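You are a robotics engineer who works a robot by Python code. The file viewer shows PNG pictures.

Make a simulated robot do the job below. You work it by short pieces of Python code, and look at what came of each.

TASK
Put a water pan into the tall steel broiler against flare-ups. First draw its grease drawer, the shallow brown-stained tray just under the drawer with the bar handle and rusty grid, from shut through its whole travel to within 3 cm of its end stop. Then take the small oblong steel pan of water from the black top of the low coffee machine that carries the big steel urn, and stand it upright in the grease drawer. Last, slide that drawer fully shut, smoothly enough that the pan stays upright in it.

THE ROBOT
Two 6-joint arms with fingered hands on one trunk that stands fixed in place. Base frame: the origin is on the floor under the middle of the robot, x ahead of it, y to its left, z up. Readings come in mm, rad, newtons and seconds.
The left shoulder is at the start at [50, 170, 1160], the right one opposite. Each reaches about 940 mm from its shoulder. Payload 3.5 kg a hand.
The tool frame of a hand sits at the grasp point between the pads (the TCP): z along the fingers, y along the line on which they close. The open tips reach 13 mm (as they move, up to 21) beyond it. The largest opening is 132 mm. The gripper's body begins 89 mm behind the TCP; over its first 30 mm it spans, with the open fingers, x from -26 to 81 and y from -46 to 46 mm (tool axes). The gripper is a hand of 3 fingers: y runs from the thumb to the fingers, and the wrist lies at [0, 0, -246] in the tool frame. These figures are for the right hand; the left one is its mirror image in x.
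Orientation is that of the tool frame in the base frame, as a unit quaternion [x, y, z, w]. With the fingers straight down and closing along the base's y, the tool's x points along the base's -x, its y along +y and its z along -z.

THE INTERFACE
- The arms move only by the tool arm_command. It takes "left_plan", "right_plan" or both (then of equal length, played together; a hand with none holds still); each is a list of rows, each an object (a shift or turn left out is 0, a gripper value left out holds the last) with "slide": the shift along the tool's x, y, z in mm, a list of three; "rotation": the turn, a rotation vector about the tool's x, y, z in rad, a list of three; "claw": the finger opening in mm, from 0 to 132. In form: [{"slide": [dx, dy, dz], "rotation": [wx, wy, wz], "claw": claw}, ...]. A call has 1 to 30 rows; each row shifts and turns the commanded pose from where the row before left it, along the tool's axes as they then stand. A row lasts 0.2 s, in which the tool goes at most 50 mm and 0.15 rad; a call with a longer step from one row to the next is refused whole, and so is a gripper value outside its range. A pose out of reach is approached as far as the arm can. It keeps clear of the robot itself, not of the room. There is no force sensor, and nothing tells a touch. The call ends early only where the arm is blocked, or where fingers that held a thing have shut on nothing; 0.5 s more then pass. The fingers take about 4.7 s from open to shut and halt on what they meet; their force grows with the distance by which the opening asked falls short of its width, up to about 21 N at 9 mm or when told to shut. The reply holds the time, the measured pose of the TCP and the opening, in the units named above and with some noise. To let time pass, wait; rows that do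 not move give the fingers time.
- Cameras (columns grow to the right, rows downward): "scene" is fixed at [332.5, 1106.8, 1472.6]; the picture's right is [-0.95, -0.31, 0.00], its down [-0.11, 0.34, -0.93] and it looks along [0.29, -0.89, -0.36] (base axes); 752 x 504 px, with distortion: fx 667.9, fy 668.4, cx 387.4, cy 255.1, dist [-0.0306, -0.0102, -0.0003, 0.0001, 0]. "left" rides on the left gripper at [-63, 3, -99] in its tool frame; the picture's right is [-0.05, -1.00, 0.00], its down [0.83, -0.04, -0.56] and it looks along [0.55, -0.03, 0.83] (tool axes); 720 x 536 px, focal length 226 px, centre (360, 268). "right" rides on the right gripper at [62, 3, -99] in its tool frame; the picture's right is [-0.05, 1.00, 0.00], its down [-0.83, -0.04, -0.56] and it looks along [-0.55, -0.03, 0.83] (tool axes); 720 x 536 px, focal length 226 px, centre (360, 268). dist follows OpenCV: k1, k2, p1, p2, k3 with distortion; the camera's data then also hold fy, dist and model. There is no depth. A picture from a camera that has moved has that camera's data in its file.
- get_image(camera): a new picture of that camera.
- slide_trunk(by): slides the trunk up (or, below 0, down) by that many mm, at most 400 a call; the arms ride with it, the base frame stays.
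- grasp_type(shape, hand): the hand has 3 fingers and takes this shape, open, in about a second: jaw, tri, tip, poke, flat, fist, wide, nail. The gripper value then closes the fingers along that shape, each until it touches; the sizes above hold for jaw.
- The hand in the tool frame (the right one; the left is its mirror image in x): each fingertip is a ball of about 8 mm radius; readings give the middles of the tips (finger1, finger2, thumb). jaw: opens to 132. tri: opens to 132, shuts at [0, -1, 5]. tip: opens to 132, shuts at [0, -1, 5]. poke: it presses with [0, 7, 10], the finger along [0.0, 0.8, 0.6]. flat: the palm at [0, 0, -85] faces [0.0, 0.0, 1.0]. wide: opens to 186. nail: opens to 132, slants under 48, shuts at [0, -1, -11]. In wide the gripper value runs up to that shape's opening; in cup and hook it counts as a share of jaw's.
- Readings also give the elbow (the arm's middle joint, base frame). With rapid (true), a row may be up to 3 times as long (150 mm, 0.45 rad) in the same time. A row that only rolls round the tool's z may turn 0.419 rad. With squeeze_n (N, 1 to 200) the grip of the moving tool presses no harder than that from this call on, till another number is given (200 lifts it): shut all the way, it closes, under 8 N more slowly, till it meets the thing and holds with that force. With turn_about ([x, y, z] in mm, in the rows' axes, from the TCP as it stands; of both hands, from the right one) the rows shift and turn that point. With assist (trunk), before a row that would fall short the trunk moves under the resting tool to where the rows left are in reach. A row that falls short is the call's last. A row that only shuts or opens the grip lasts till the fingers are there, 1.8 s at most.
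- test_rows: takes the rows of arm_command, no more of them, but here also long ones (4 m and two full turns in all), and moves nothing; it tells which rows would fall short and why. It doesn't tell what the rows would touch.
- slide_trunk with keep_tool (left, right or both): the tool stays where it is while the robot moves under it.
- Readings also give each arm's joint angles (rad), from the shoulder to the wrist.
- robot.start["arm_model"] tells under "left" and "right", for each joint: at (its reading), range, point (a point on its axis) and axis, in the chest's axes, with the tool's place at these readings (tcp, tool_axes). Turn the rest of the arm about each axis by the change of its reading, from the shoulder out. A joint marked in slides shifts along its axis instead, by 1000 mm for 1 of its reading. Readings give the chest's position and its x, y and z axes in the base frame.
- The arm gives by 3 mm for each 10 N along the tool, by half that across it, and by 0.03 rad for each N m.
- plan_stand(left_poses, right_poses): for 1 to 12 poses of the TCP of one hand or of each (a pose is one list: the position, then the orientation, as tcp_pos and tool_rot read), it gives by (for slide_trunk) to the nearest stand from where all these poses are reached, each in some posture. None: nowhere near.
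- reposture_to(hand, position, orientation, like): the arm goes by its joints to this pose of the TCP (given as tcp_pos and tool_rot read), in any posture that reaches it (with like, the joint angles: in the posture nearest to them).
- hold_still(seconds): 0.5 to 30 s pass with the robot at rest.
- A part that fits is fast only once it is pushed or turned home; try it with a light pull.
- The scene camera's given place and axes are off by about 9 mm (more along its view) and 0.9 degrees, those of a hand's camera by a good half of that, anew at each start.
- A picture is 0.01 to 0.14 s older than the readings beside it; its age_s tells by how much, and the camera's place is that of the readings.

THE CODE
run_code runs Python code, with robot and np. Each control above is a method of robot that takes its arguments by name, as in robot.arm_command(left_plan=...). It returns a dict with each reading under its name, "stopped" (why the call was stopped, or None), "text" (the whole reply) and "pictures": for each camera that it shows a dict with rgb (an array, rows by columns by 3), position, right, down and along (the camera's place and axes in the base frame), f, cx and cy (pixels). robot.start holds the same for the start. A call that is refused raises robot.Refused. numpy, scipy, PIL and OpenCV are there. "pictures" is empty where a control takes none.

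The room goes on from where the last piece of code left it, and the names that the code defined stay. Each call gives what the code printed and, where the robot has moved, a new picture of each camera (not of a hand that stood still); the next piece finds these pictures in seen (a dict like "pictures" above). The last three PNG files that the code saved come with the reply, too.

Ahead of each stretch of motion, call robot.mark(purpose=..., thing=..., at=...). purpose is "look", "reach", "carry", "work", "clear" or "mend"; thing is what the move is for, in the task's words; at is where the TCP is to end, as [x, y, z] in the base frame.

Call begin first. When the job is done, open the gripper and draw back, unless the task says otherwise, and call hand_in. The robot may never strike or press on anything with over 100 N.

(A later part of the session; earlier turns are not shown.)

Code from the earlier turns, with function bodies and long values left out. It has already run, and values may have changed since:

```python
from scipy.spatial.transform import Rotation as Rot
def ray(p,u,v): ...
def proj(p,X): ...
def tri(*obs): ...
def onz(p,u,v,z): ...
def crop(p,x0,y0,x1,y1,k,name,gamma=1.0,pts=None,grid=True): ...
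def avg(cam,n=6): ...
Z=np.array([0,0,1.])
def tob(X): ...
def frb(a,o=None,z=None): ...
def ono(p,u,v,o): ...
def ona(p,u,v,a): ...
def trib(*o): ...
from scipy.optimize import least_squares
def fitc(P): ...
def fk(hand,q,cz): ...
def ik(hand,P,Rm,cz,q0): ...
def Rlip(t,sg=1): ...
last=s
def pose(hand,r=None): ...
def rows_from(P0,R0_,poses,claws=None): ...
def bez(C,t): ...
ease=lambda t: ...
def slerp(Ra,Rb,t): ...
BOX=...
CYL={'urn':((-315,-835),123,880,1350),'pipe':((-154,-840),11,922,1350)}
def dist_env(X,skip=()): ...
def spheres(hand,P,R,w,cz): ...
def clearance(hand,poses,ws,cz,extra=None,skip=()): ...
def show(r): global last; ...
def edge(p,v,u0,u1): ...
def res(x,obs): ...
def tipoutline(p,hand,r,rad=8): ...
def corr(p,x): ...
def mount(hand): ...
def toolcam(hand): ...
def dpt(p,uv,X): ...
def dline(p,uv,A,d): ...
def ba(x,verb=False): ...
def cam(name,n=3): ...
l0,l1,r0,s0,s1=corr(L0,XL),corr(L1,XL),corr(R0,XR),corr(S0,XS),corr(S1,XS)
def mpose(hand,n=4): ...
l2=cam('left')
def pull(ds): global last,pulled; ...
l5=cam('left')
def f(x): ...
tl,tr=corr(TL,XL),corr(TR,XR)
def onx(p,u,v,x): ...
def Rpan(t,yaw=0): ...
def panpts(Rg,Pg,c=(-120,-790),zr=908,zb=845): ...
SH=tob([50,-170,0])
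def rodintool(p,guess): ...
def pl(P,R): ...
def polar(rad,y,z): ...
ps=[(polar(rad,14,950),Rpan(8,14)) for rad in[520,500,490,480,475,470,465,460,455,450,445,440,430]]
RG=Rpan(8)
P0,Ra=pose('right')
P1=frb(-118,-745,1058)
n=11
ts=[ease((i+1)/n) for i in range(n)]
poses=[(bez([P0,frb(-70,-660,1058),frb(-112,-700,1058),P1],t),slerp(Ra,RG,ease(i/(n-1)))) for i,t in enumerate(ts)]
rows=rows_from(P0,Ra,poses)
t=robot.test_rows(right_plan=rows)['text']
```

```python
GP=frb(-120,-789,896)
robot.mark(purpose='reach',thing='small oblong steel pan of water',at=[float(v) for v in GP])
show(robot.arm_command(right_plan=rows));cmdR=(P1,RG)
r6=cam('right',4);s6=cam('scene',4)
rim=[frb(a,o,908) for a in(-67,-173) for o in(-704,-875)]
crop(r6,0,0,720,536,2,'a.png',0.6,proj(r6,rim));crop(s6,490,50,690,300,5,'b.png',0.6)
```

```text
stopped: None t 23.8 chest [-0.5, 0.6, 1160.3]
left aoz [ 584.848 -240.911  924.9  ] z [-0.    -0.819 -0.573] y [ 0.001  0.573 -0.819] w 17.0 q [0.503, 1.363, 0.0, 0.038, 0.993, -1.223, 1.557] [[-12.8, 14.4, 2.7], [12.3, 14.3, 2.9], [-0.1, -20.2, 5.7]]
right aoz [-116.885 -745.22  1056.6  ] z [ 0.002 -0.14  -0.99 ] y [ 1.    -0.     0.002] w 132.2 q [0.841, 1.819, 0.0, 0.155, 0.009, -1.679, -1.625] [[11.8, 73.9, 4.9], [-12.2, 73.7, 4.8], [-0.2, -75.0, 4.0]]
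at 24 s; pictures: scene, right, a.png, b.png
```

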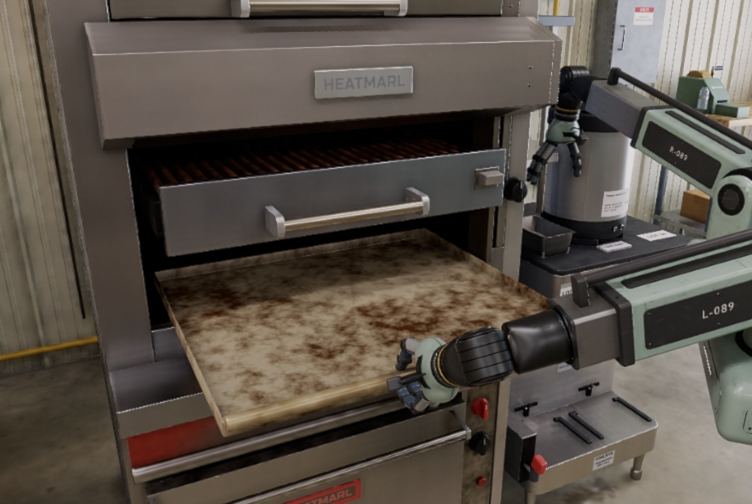

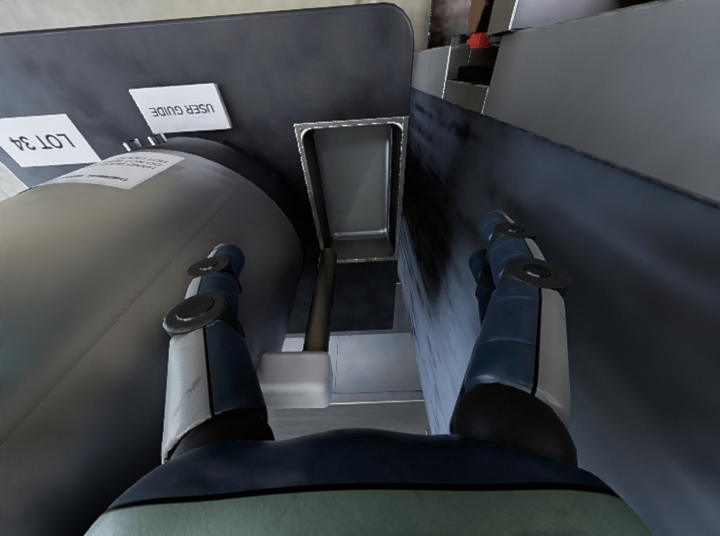

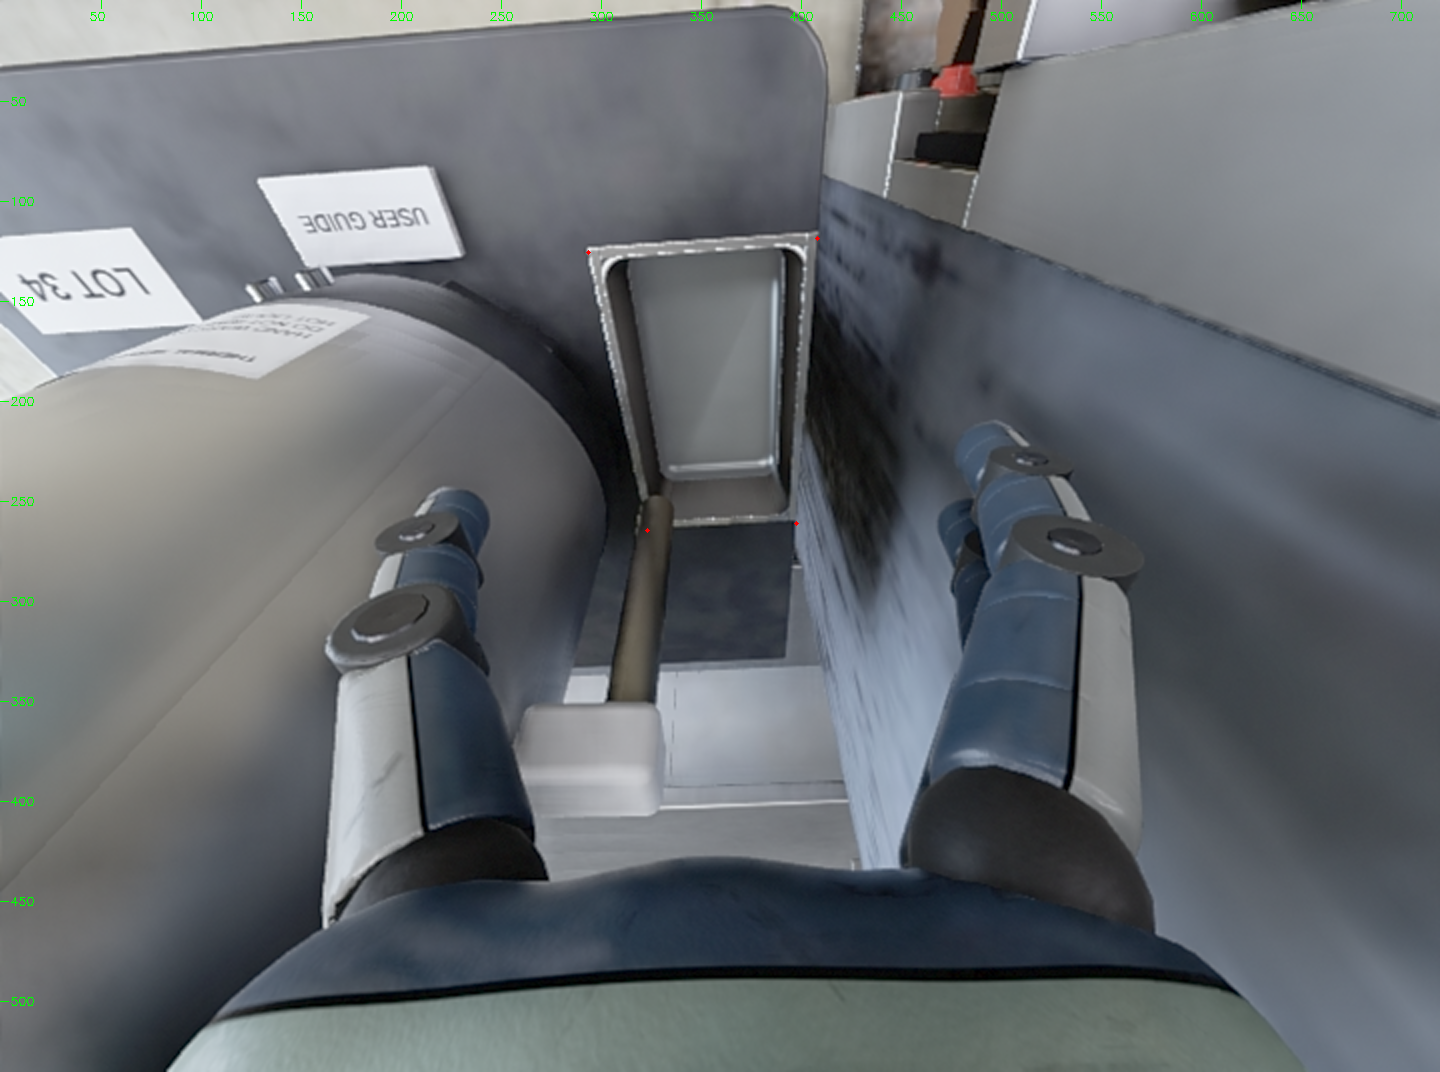

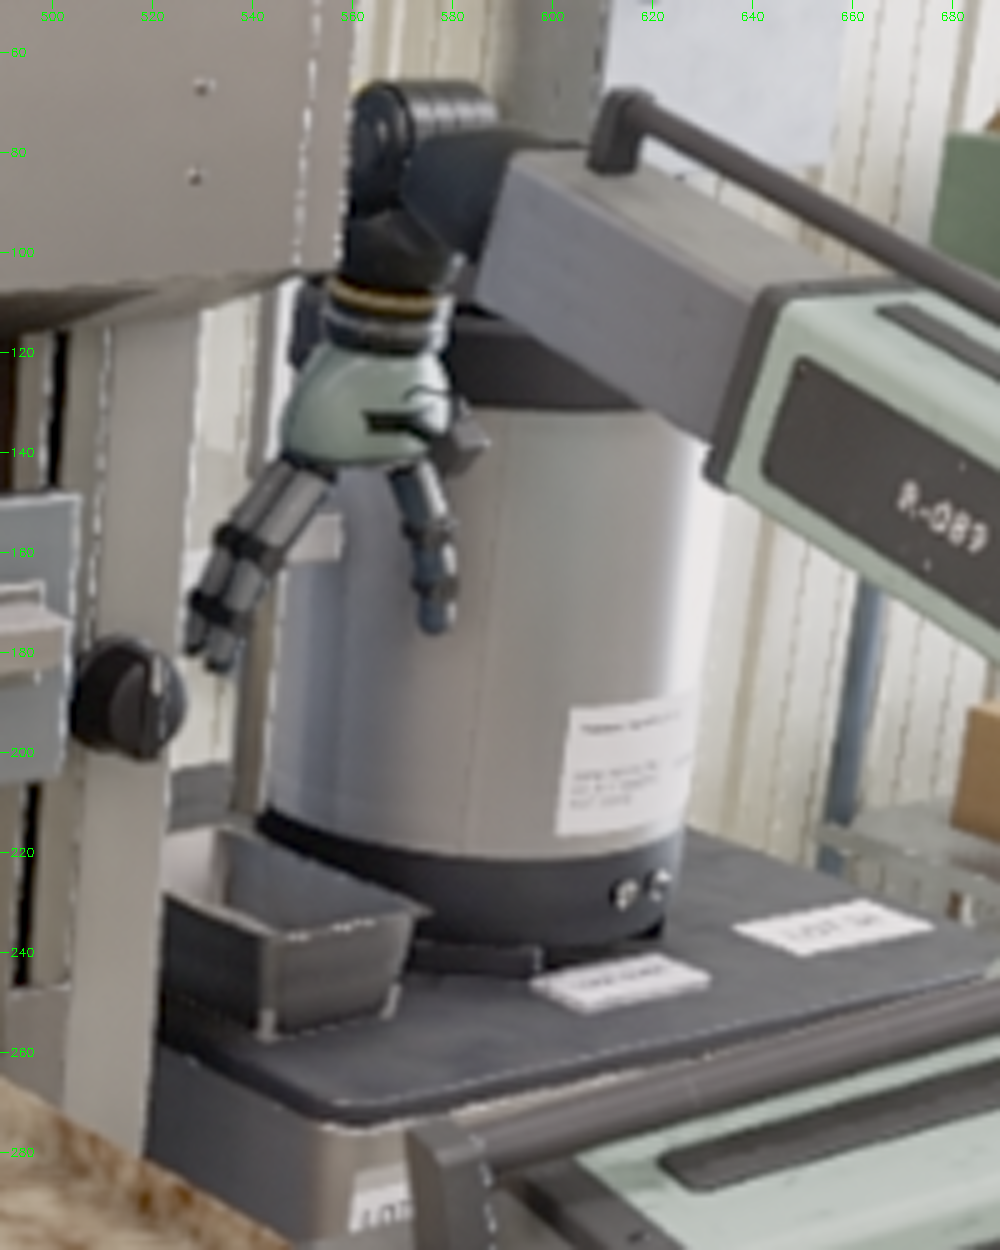

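```python
def vline(*ob):
    r=least_squares(lambda x:[dline(p,uv,frb(x[0],x[1],0),Z) for p,uv in ob],[0,-700]);return r.x,r.fun
print('side seam',vline((r0,(362,216)),(r0,(368,425)),(r6,(485,115)),(r6,(718,206))))
print('frame corner',vline((r0,(396,187)),(r0,(473,345)),(r6,(503,34)),(r6,(660,1)),(s6,(519,280)),(s6,(528,120))))
print('far edge',vline((r0,(270,270)),(r0,(243,318)),(r6,(405,290)),(r6,(431,430))))
print('pipe',vline((r0,(100,241)),(r0,(0,290)),(r6,(326,270)),(r6,(316,345)),(s6,(539.5,208)),(s6,(542,170))))
print('pipe end',trib((r0,151,219),(r6,327.5,253)),ono(r6,328,246.5,-832))
print('rim NL',trib((r0,293,172),(r6,409,115.5)),'NR',trib((r0,190.5,87.5),(r6,293,123.5)))
for uv in[(409,115.5),(293,123.5),(397,259.5),(337,262.5),(319,245)]:print(tob(onz(r6,*uv,908)))
for o in(-815,-825):print('bracket',ono(r6,330,352,o),ono(r6,331,385,o),ono(r6,260,385,o),ono(s6,557,152,o),ono(s6,557,162,o))
print('urn edge',[tob(onz(r6,*uv,918))[:2] for uv in[(185,152),(230,167),(270,197),(293,228),(302,255),(302,275)]])
crop(r6,250,100,440,300,6,'a.png',0.5)
```

```text
side seam (array([  48.589, -721.05 ]), array([ 0.443, -0.45 ,  0.217, -0.21 ]))
frame corner (array([  51.008, -649.171]), array([ 0.179,  1.338, -0.938, -1.026,  3.112, -3.936]))
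far edge (array([   46.916, -1402.23 ]), array([ 1.163, -1.858, -4.291,  4.984]))
pipe (array([-156.531, -837.781]), array([-0.978, -1.35 ,  1.249,  0.076,  1.453, -0.392]))
pipe end (array([-161.16 , -850.594,  916.079]), [2.2, 2.2]) [-158.277 -832.     923.781]
rim NL (array([ -67.225, -701.397,  913.224]), [0.7, 0.7]) NR (array([-171.455, -702.193,  912.17 ]), [0.9, 0.9])
[ -66.676 -701.611  908.   ]
[-173.076 -702.08   908.   ]
[ -67.891 -871.794  908.   ]
[-152.884 -872.265  908.   ]
[-173.076 -840.364  908.   ]
bracket [-139.878 -815.    1073.152] [-137.229 -815.    1095.437] [-183.387 -815.    1094.117] [-182.836 -815.    1096.689] [-185.975 -815.    1069.237]
bracket [-141.772 -825.    1067.85 ] [-138.947 -825.    1091.617] [-188.178 -825.    1090.209] [-191.659 -825.    1093.936] [-194.821 -825.    1066.283]
urn edge [array([-278.447, -717.879]), array([-241.938, -733.585]), array([-212.391, -766.486]), array([-197.296, -806.43 ]), array([-195.781, -848.032]), array([-203.935, -884.196])]
at 24 s; pictures: a.png
```

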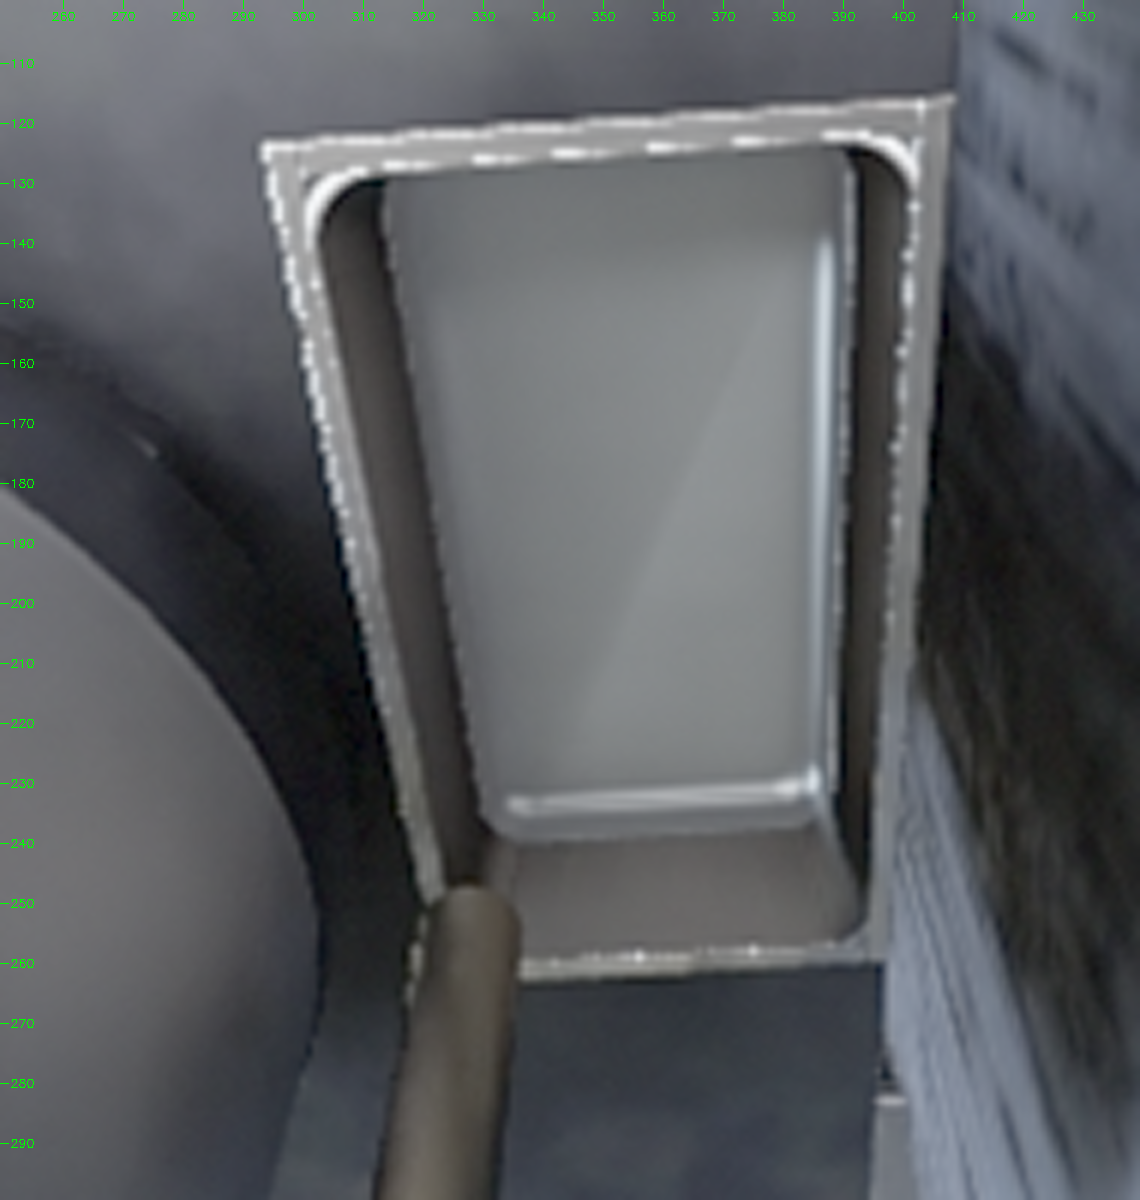

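```python
GP=frb(-120,-786,897)
robot.mark(purpose='reach',thing='small oblong steel pan of water',at=[float(v) for v in GP])
r=robot.slide_trunk(by=-140,keep_tool='left');show(r)
r7=cam('right',4)
rim=[frb(a,o,908) for a in(-67,-173) for o in(-702,-872)]
crop(r7,0,0,720,536,2,'a.png',0.6,proj(r7,rim))
```

```text
stopped: None t 26.6 chest [-1.4, 0.3, 1019.0]
left aoz [ 583.999 -241.618  924.7  ] z [-0.002 -0.821 -0.571] y [ 0.002  0.571 -0.821] w 17.2 q [0.503, 1.674, 0.0, 0.03, 0.925, -1.401, 1.817] [[-12.8, 14.4, 2.7], [12.3, 14.3, 2.9], [-0.1, -20.2, 5.7]]
right aoz [-117.45  -746.917  916.8  ] z [ 0.002 -0.14  -0.99 ] y [ 1.    -0.     0.002] w 132.2 q [0.843, 1.82, 0.0, 0.155, 0.01, -1.679, -1.625] [[11.8, 73.9, 4.9], [-12.2, 73.7, 4.8], [-0.2, -75.0, 4.0]]
at 27 s; pictures: scene, right, a.png
```

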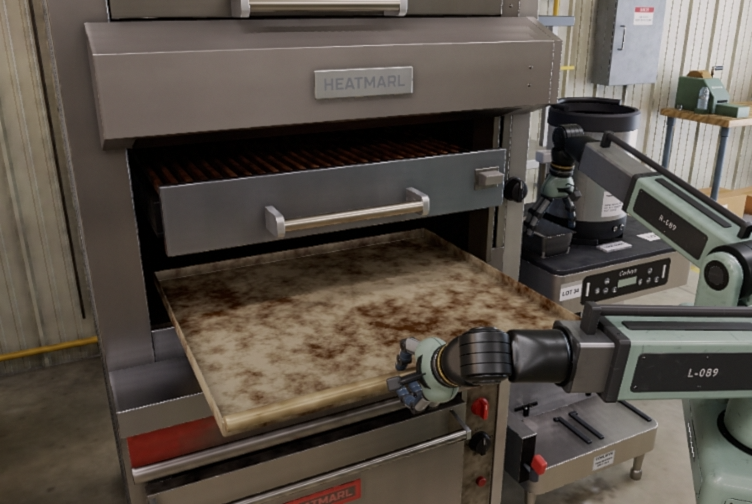

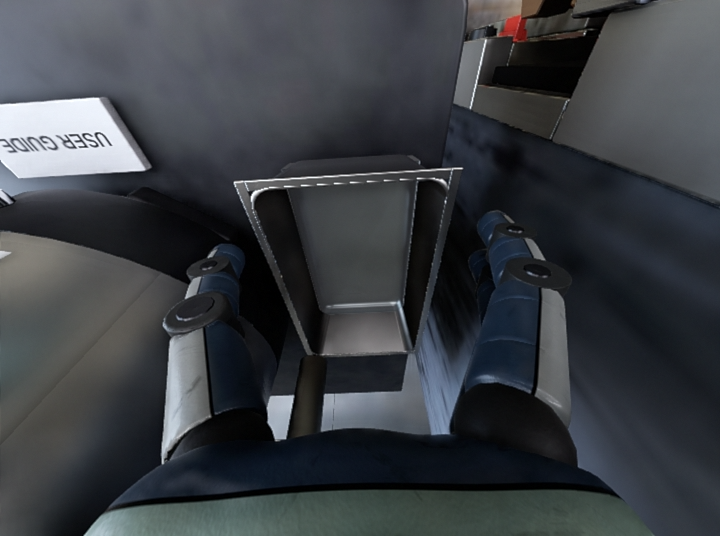

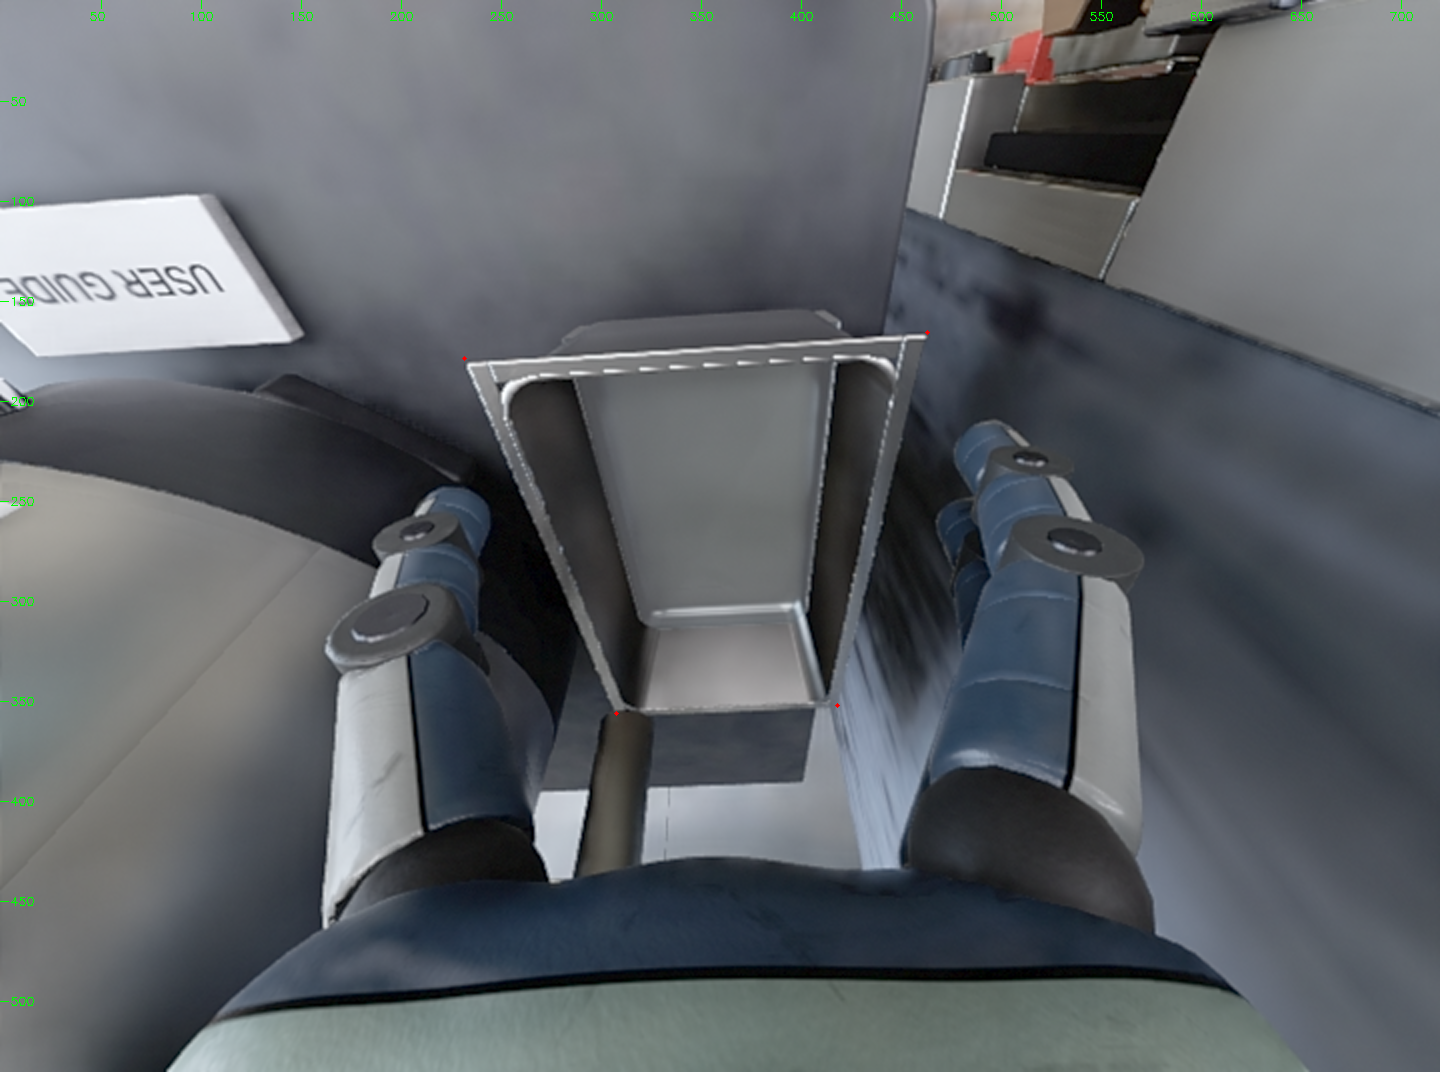

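```python
print('NL',trib((r6,409,115.5),(r7,463,167),(r0,293,172),(s6,543,237)),'NR',trib((r6,293,123.5),(r7,233,181),(r0,190.5,87.5),(s6,576,231.7)),'FL',trib((r6,397,259.5),(r7,415.5,353)))
print([tob(onz(r7,*uv,908)) for uv in[(463,167),(233,181),(415.5,353),(309,355)]])
print('pipe end front',trib((r6,328,246.5),(r7,313,354.5)))
print('water far',trib((r6,360,238.5),(r7,362,312)),'floor far',trib((r6,360,232),(r7,362,305)))
print('bottom near',trib((r7,407,154.5),(s6,543,257.5)),tob(onz(r7,345,158,845)))
P0,Ra=pose('right');print(tob(P0),tob(fk('right',last['right_joint angles'],1019)[0]),tob(r7['position']),last['chest axes'])
from scipy.interpolate import CubicSpline, PchipInterpolator
def carry_path(start):
    a0,o0,z0=tob(start)
    def pp(rad,y,z,yaw):
        X=tob(polar(rad,y,z));return [X[0],X[1],z,yaw]
    W=np.array([[a0,o0,z0,0],[a0,o0+35,z0,0],[a0,o0+70,z0+1,0],[a0+2,o0+125,z0+22,0],[-104,-600,968,2],pp(404,5,993,7),pp(399,13,996,13),pp(399,21,996,19),pp(400,29,996,22),pp(410,39,995,20),[250,-440,987,10],[305,-425,974,0]],float)
    d=np.r_[0,np.cumsum(np.linalg.norm(np.diff(W[:,:3],axis=0),axis=1))];return CubicSpline(d,W,bc_type='natural'),d[-1]
sp,Ltot=carry_path(GP+Z*6);print(Ltot)
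E=panpts(RG,GP,c=(-120,-787));q=np.array(last['right_joint angles'])
for d in np.linspace(0,Ltot,30):
    w=sp(d);q=ik('right',frb(w[:3]),Rpan(8,w[3]),1019.5,q)
    print(w.round(0),q[[3,5]],{k:v[0] for k,v in clearance('right',[(frb(w[:3]),Rpan(8,w[3]))],[106],1019.5,E).items() if v[0]<40})
print(robot.test_rows(right_plan=rows_from(P0,Ra,[(frb(sp(d)[:3]),Rpan(8,sp(d)[3])) for d in np.linspace(0,Ltot,29)]+[(frb(305,-425,950),RG)]))['text'])
```

```text
NL (array([ -66.501, -702.992,  909.003]), [1.5, 1.0, 0.8, 2.5]) NR (array([-172.975, -703.05 ,  907.984]), [1.0, 0.1, 1.2, 0.3]) FL (array([ -68.916, -871.254,  908.846]), [0.9, 0.9])
[array([ -66.99 , -702.582,  908.   ]), array([-172.805, -703.013,  908.   ]), array([ -69.449, -873.08 ,  908.   ]), array([-171.305, -870.099,  908.   ])]
pipe end front (array([-156.628, -827.923,  929.528]), [0.5, 0.5])
water far (array([-119.351, -862.305,  865.626]), [0.1, 0.1]) floor far (array([-118.776, -850.759,  865.441]), [0.1, 0.1])
bottom near (array([ -80.581, -714.213,  847.066]), [1.2, 1.2]) [-124.101 -713.788  845.   ]
[-117.45  -746.917  916.8  ] [-116.337 -746.063  917.942] [-112.392 -665.743 1014.023] [[1.0, 0.0, 0.0005], [0.0, 1.0, 0.0005], [-0.0005, -0.0005, 1.0]]
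659.9186891137183
[-120. -786.  903.    0.] [ 0.191 -1.64 ] {'coffee': 5, 'urn': 9, 'pipe': 9, 'cap': 31}
[-120. -763.  903.   -0.] [ 0.169 -1.648] {'coffee': 5, 'urn': 18, 'pipe': 8}
[-120. -740.  903.    0.] [ 0.147 -1.657] {'coffee': 5, 'urn': 20, 'pipe': 8}
[-120. -718.  904.    0.] [ 0.125 -1.668] {'coffee': 6, 'urn': 23, 'pipe': 22}
[-120. -696.  909.   -0.] [ 0.105 -1.687] {'coffee': 11, 'urn': 29}
[-119. -675.  918.   -0.] [ 0.087 -1.714] {'coffee': 20, 'urn': 38}
[-118. -654.  929.    0.] [ 0.071 -1.748] {'coffee': 31}
[-116. -635.  942.    0.] [ 0.057 -1.787] {}
[-112. -617.  956.    1.] [ 0.045 -1.828] {}
[-104. -600.  968.    2.] [ 0.034 -1.868] {}
[ -91. -584.  978.    3.] [ 0.024 -1.904] {}
[ -74. -571.  987.    5.] [ 0.016 -1.935] {}
[ -54. -560.  992.    7.] [ 0.01  -1.957] {'frame_r': 36}
[ -33. -553.  995.    9.] [ 0.007 -1.969] {'frame_r': 22}
[ -10. -548.  996.   11.] [ 0.006 -1.973] {'frame_r': 24, 'hood': 34, 'lever': 36}
[  12. -543.  996.   14.] [ 0.006 -1.973] {'frame_r': 25, 'hood': 25, 'lever': 36}
[  34. -537.  996.   16.] [ 0.006 -1.973] {'frame_r': 24, 'hood': 23, 'lever': 36}
[  55. -529.  996.   19.] [ 0.006 -1.973] {'frame_r': 24, 'hood': 28, 'lever': 36}
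[  76. -521.  996.   20.] [ 0.006 -1.973] {'frame_r': 29, 'hood': 35, 'lever': 36}
[  97. -511.  996.   22.] [ 0.007 -1.973] {'frame_r': 38, 'lever': 36, 'tray': 23}
[ 118. -501.  996.   22.] [ 0.008 -1.972] {'lever': 37, 'tray': 16}
[ 138. -491.  996.   22.] [ 0.01 -1.97] {'tray': 16}
[ 158. -481.  995.   21.] [ 0.014 -1.967] {'tray': 15}
[ 179. -471.  995.   20.] [ 0.018 -1.963] {'tray': 15}
[ 199. -461.  994.   17.] [ 0.024 -1.957] {'tray': 14}
[ 220. -452.  992.   15.] [ 0.031 -1.951] {'tray': 12}
[ 241. -443.  989.   11.] [ 0.04  -1.942] {'tray': 9}
[ 262. -436.  985.    8.] [ 0.051 -1.93 ] {'tray': 5}
[ 283. -430.  980.    4.] [ 0.063 -1.918] {'tray': 0}
[ 305. -425.  974.   -0.] [ 0.077 -1.905] {'tray': -6}
every row is in reach
right fingertips at the last pose, as now bent (base frame): [[560.0, -24.0, 941.0], [577.0, -41.0, 944.0], [463.0, -138.0, 944.0]]
at 27 s; pictures: scene
```

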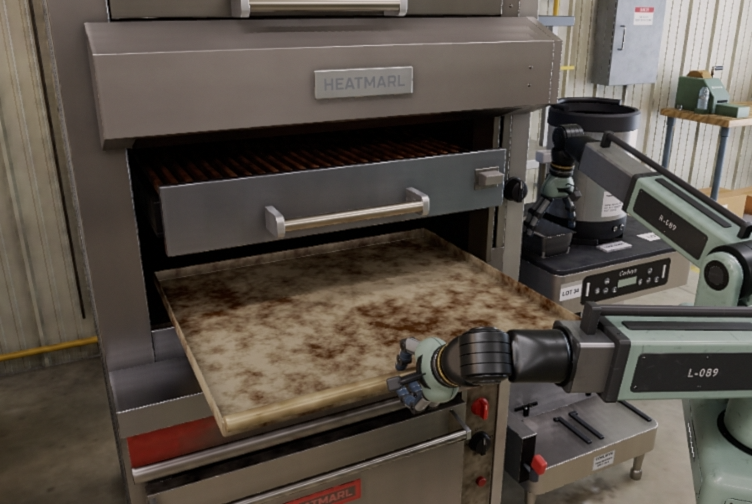

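```python
GP=frb(-119.5,-787,897);P0,Ra=pose('right');P0=(P0+frb(-117,-746.3,917))/2
n=7;poses=[(bez([P0,frb(-119,-755,901),GP],ease((i+1)/n)),Ra) for i in range(n)]
rows=rows_from(P0,Ra,poses,[127,122,117,None,None,None,None])+[{},{'claw':0}]
robot.mark(purpose='reach',thing='small oblong steel pan of water',at=[float(v) for v in GP])
rows[-2]={'slide':[0,0,0]}
show(robot.arm_command(right_plan=rows))
r8=cam('right',4);s8=cam('scene',4)
crop(r8,140,60,600,400,3,'a.png',0.6,proj(r8,rim));crop(s8,500,150,640,280,8,'b.png',0.6)
```

```text
stopped: None t 30.1 chest [-1.4, 0.3, 1018.9]
left aoz [ 583.999 -241.618  924.7  ] z [-0.002 -0.821 -0.571] y [ 0.002  0.571 -0.821] w 17.4 q [0.503, 1.672, 0.0, 0.03, 0.927, -1.401, 1.817] [[-12.8, 14.4, 2.7], [12.3, 14.3, 2.9], [-0.1, -20.2, 5.7]]
right aoz [-120.562 -786.373  896.4  ] z [ 0.004 -0.139 -0.99 ] y [1.    0.    0.004] w 91.1 q [0.843, 1.772, 0.0, 0.188, 0.01, -1.632, -1.627] [[12.2, 53.1, 4.8], [-11.6, 53.0, 4.8], [-0.4, -55.0, 3.4]]
at 30 s; pictures: scene, right, a.png, b.png
```

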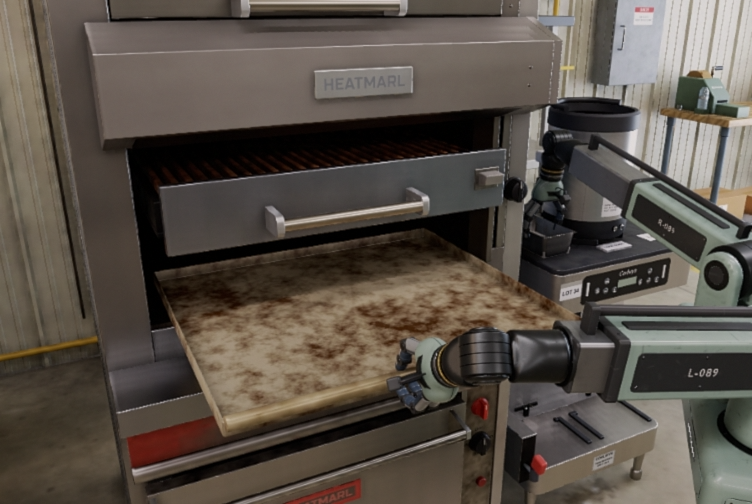

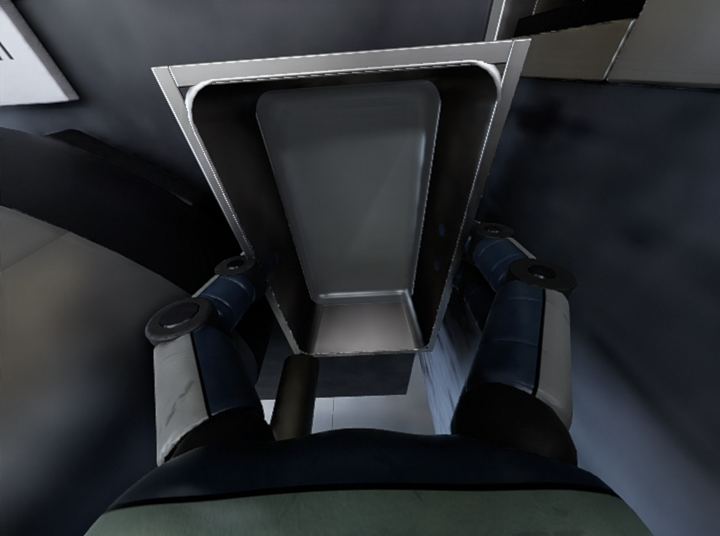

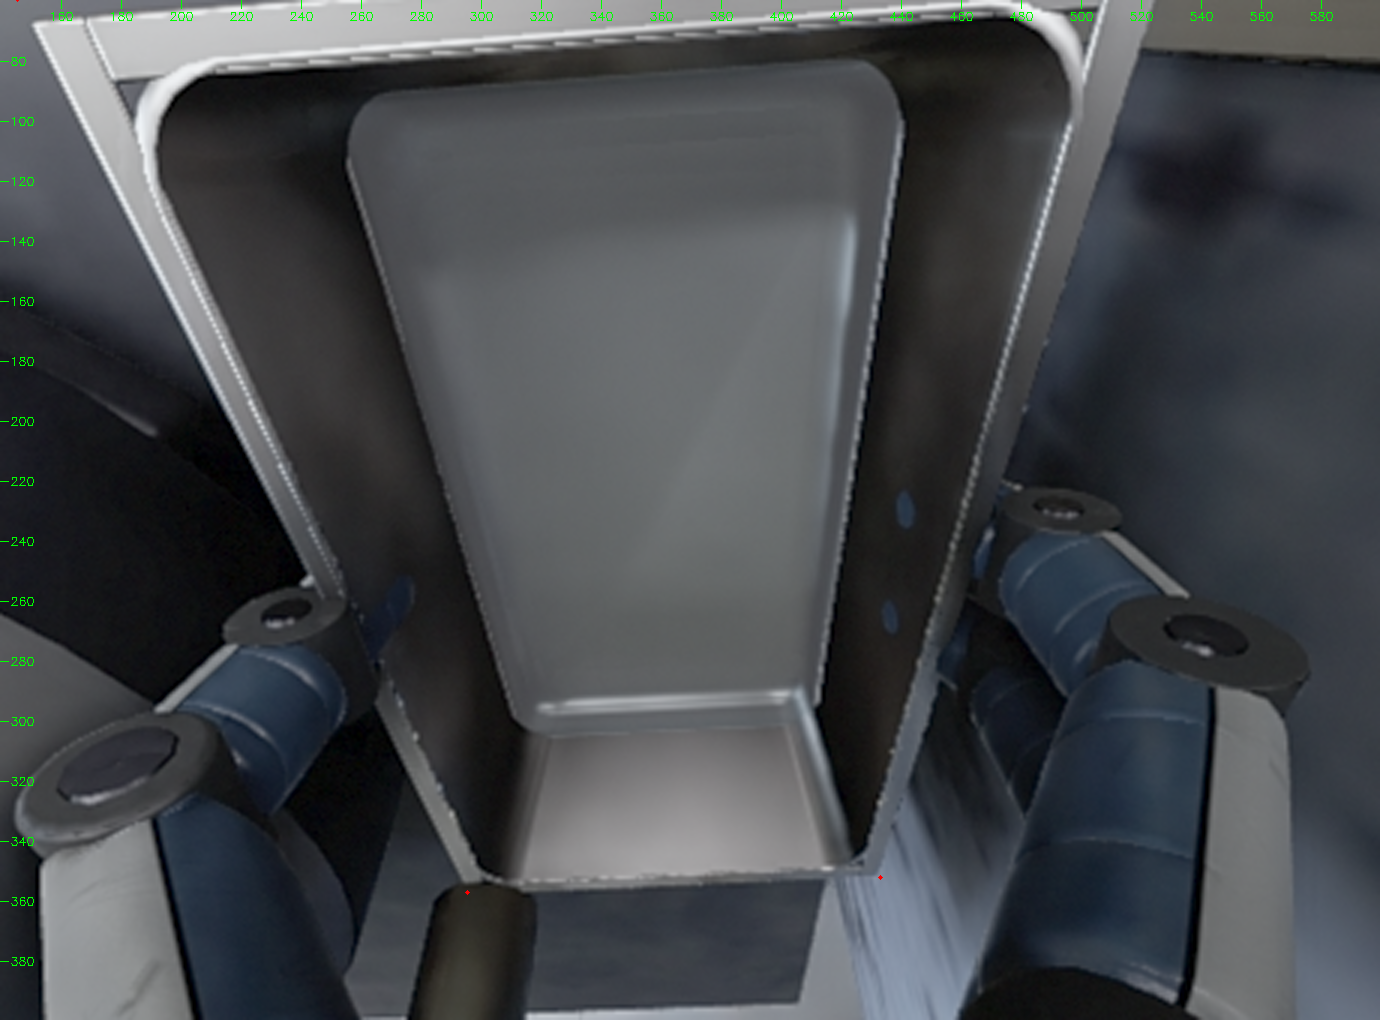

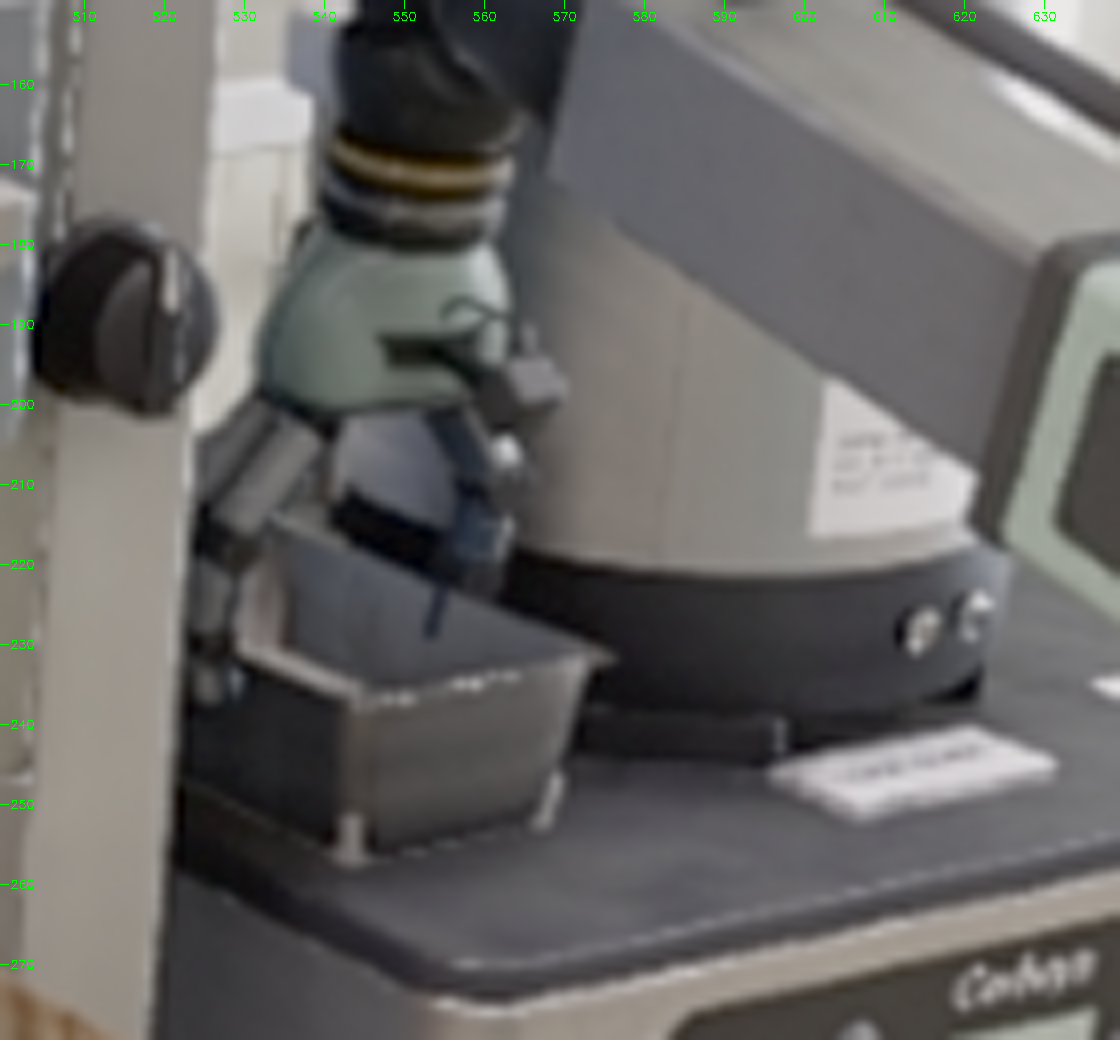

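```python
P0=frb(-120,-786.5,896.7);Ra=RG
E=panpts(RG,P0,c=(-120,-787))
W=np.array([[-120,-786.5,896.7],[-120,-786.5,899],[-120,-786,903],[-120,-783,906.5],[-119.5,-777,907.5],[-119,-767,907.5],[-118.5,-754,907.5],[-118,-739,907.5],[-118,-723,908],[-118,-707,910],[-118,-691,915],[-118,-676,922],[-117.5,-662,930],[-117,-650,937],[-116,-641,943],[-115.5,-635,947],[-115,-632,949]])
poses=[(frb(w),RG) for w in W[1:]]
CYL['pipe']=((-157,-838),11,928,1110)
print(clearance('right',poses,[92]*len(poses),1019.5,E))
PL=frb(305,-425,951)
robot.mark(purpose='carry',thing='small oblong steel pan of water',at=[float(v) for v in PL])
show(robot.arm_command(right_plan=rows_from(P0,RG,poses)));cmdR=poses[-1]
r9=cam('right',4);s9=cam('scene',4)
crop(r9,0,0,720,536,2,'a.png',0.6);crop(s9,500,150,640,280,8,'b.png',0.6)
```

```text
{'frame_r': (76, 1, 'arm'), 'coffee': (1, 0, 'load'), 'urn': (15, 0, 'thumb'), 'pipe': (9, 5, 'load'), 'cap': (31, 1, 'ball')}
stopped: None t 33.7 chest [-1.4, 0.3, 1018.9]
left aoz [ 583.999 -241.76   924.7  ] z [-0.002 -0.821 -0.571] y [ 0.002  0.571 -0.821] w 17.4 q [0.503, 1.672, 0.0, 0.03, 0.927, -1.401, 1.817] [[-12.8, 14.4, 2.7], [12.3, 14.3, 2.9], [-0.1, -20.2, 5.7]]
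right aoz [-114.622 -632.083  947.   ] z [ 0.002 -0.14  -0.99 ] y [ 1.    -0.     0.002] w 90.9 q [0.852, 1.943, 0.0, 0.054, 0.01, -1.801, -1.634] [[12.2, 53.1, 4.8], [-11.6, 53.0, 4.8], [-0.4, -55.0, 3.4]]
at 34 s; pictures: scene, right, a.png, b.png
```

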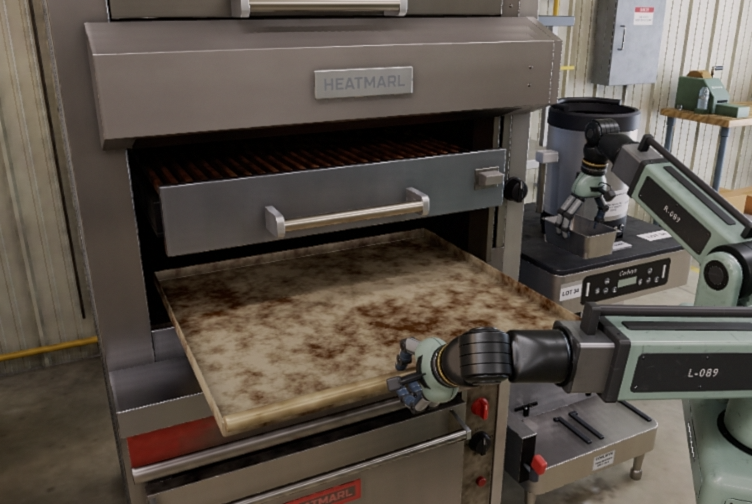

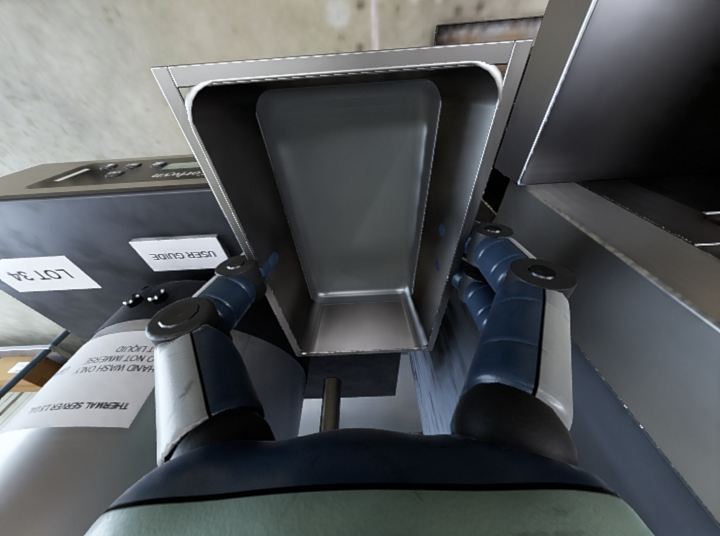

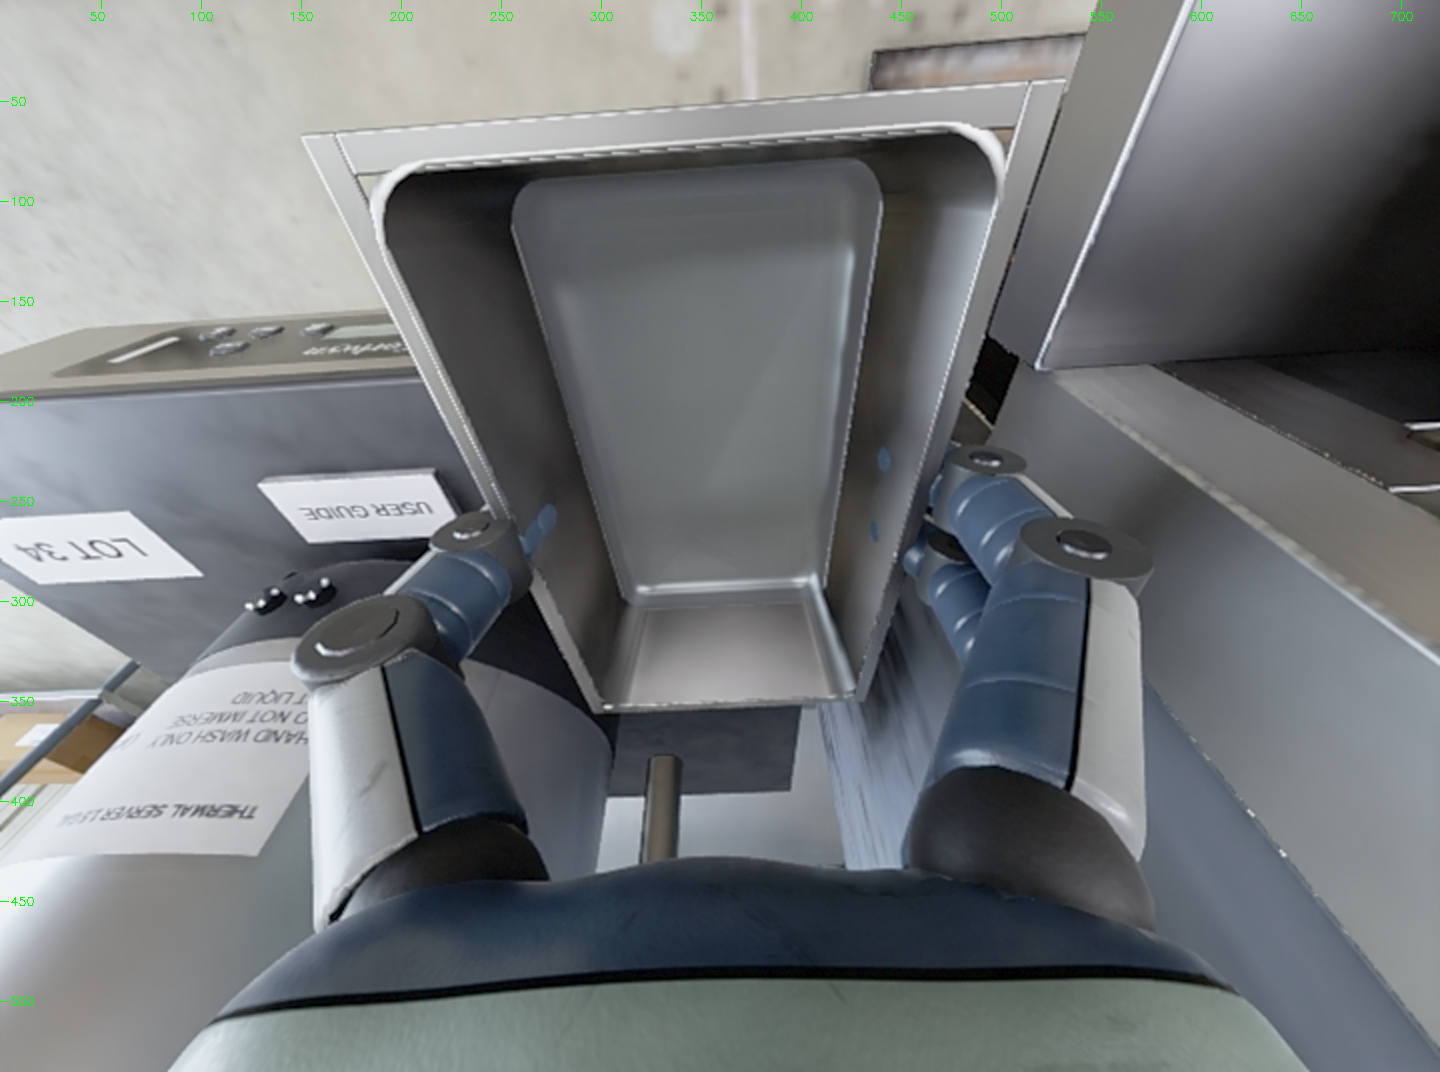

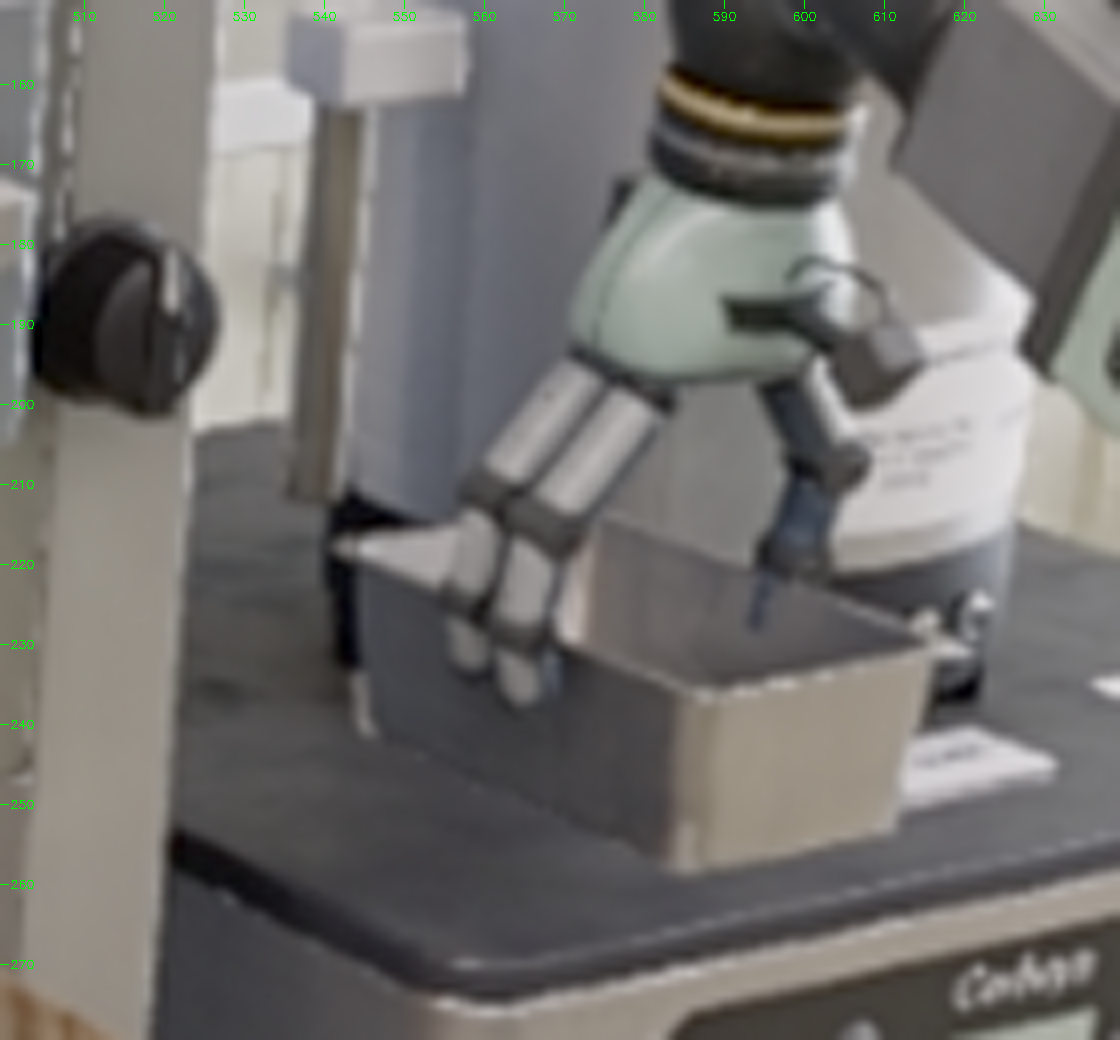

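```python
print('frame corner',vline((r0,(396,187)),(r0,(473,345)),(r6,(503,34)),(r6,(660,1)),(r9,(530,188)),(r9,(718,329))))
def pp(rad,y,z,yaw):
    X=tob(polar(rad,y,z));return [X[0],X[1],z,yaw]
W=np.array([[-115,-632,949,0],[-104,-600,970,2],pp(404,5,993,7),pp(399,13,997,13),pp(399,21,997,18),pp(400,29,997,20),pp(410,39,997,17),[255,-440,993,7],[295,-428,980,1],[305,-425,964,0]],float)
d=np.r_[0,np.cumsum(np.linalg.norm(np.diff(W[:,:3],axis=0),axis=1))];sp=CubicSpline(d,W,bc_type='natural')
v=np.r_[ease(np.arange(1,6)/6),np.ones(17),ease(np.arange(8,0,-1)/9)];dd=np.cumsum(v)/v.sum()*d[-1]
poses=[(frb(sp(x)[:3]),Rpan(8,sp(x)[3])) for x in dd]
BOX['tray']=([186,-880,895],[866,-238,901]);BOX['trayside']=([184,-880,895],[192,-238,928]);BOX['lip']=([184,-264,895],[866,-236,937])
c=clearance('right',poses,[92]*30,1019.5,E);print(d[-1],np.diff(dd).max(),c)
rows=rows_from(*cmdR,poses);t=robot.test_rows(right_plan=rows)['text'];print(t)
assert 'every row' in t and min(x[0] for x in c.values())>8
robot.mark(purpose='carry',thing='small oblong steel pan of water',at=[float(v) for v in PL])
show(robot.arm_command(right_plan=rows));cmdR=poses[-1]
r10=cam('right',4);s10=cam('scene',4);l10=cam('left',4)
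crop(s10,400,180,600,360,6,'a.png',0.7);crop(l10,340,240,500,440,6,'b.png',0.7)
```

```text
frame corner (array([  49.039, -648.65 ]), array([ 0.111,  1.246, -0.22 , -0.306, -1.486,  0.589]))
502.9559598348451 21.40238126956791 {'frame_r': (23, 8, 'load'), 'sill': (68, 8, 'load'), 'upper': (47, 14, 'load'), 'hood': (23, 11, 'ball'), 'lever': (35, 14, 'load'), 'coffee': (52, 0, 'load'), 'latch': (63, 16, 'wrist'), 'tray': (11, 29, 'load'), 'trayside': (15, 22, 'load'), 'urn': (65, 0, 'load')}
every row is in reach
right fingertips at the last pose, as now bent (base frame): [[545.0, -39.0, 956.0], [562.0, -56.0, 959.0], [477.0, -124.0, 959.0]]
stopped: None t 40.0 chest [-1.2, 0.8, 1018.9]
left aoz [ 584.07  -241.689  924.6  ] z [-0.001 -0.822 -0.57 ] y [ 0.004  0.57  -0.822] w 17.4 q [0.503, 1.672, 0.0, 0.03, 0.927, -1.401, 1.817] [[-12.8, 14.4, 2.7], [12.3, 14.3, 2.9], [-0.1, -20.2, 5.7]]
right aoz [ 304.551 -424.193  964.1  ] z [ 0.   -0.14 -0.99] y [ 1.     0.006 -0.001] w 90.9 q [-0.243, 1.962, 0.0, 0.072, -0.127, -1.887, -0.592] [[12.2, 53.1, 4.8], [-11.6, 53.0, 4.8], [-0.4, -55.0, 3.4]]
at 40 s; pictures: scene, right, a.png, b.png
```

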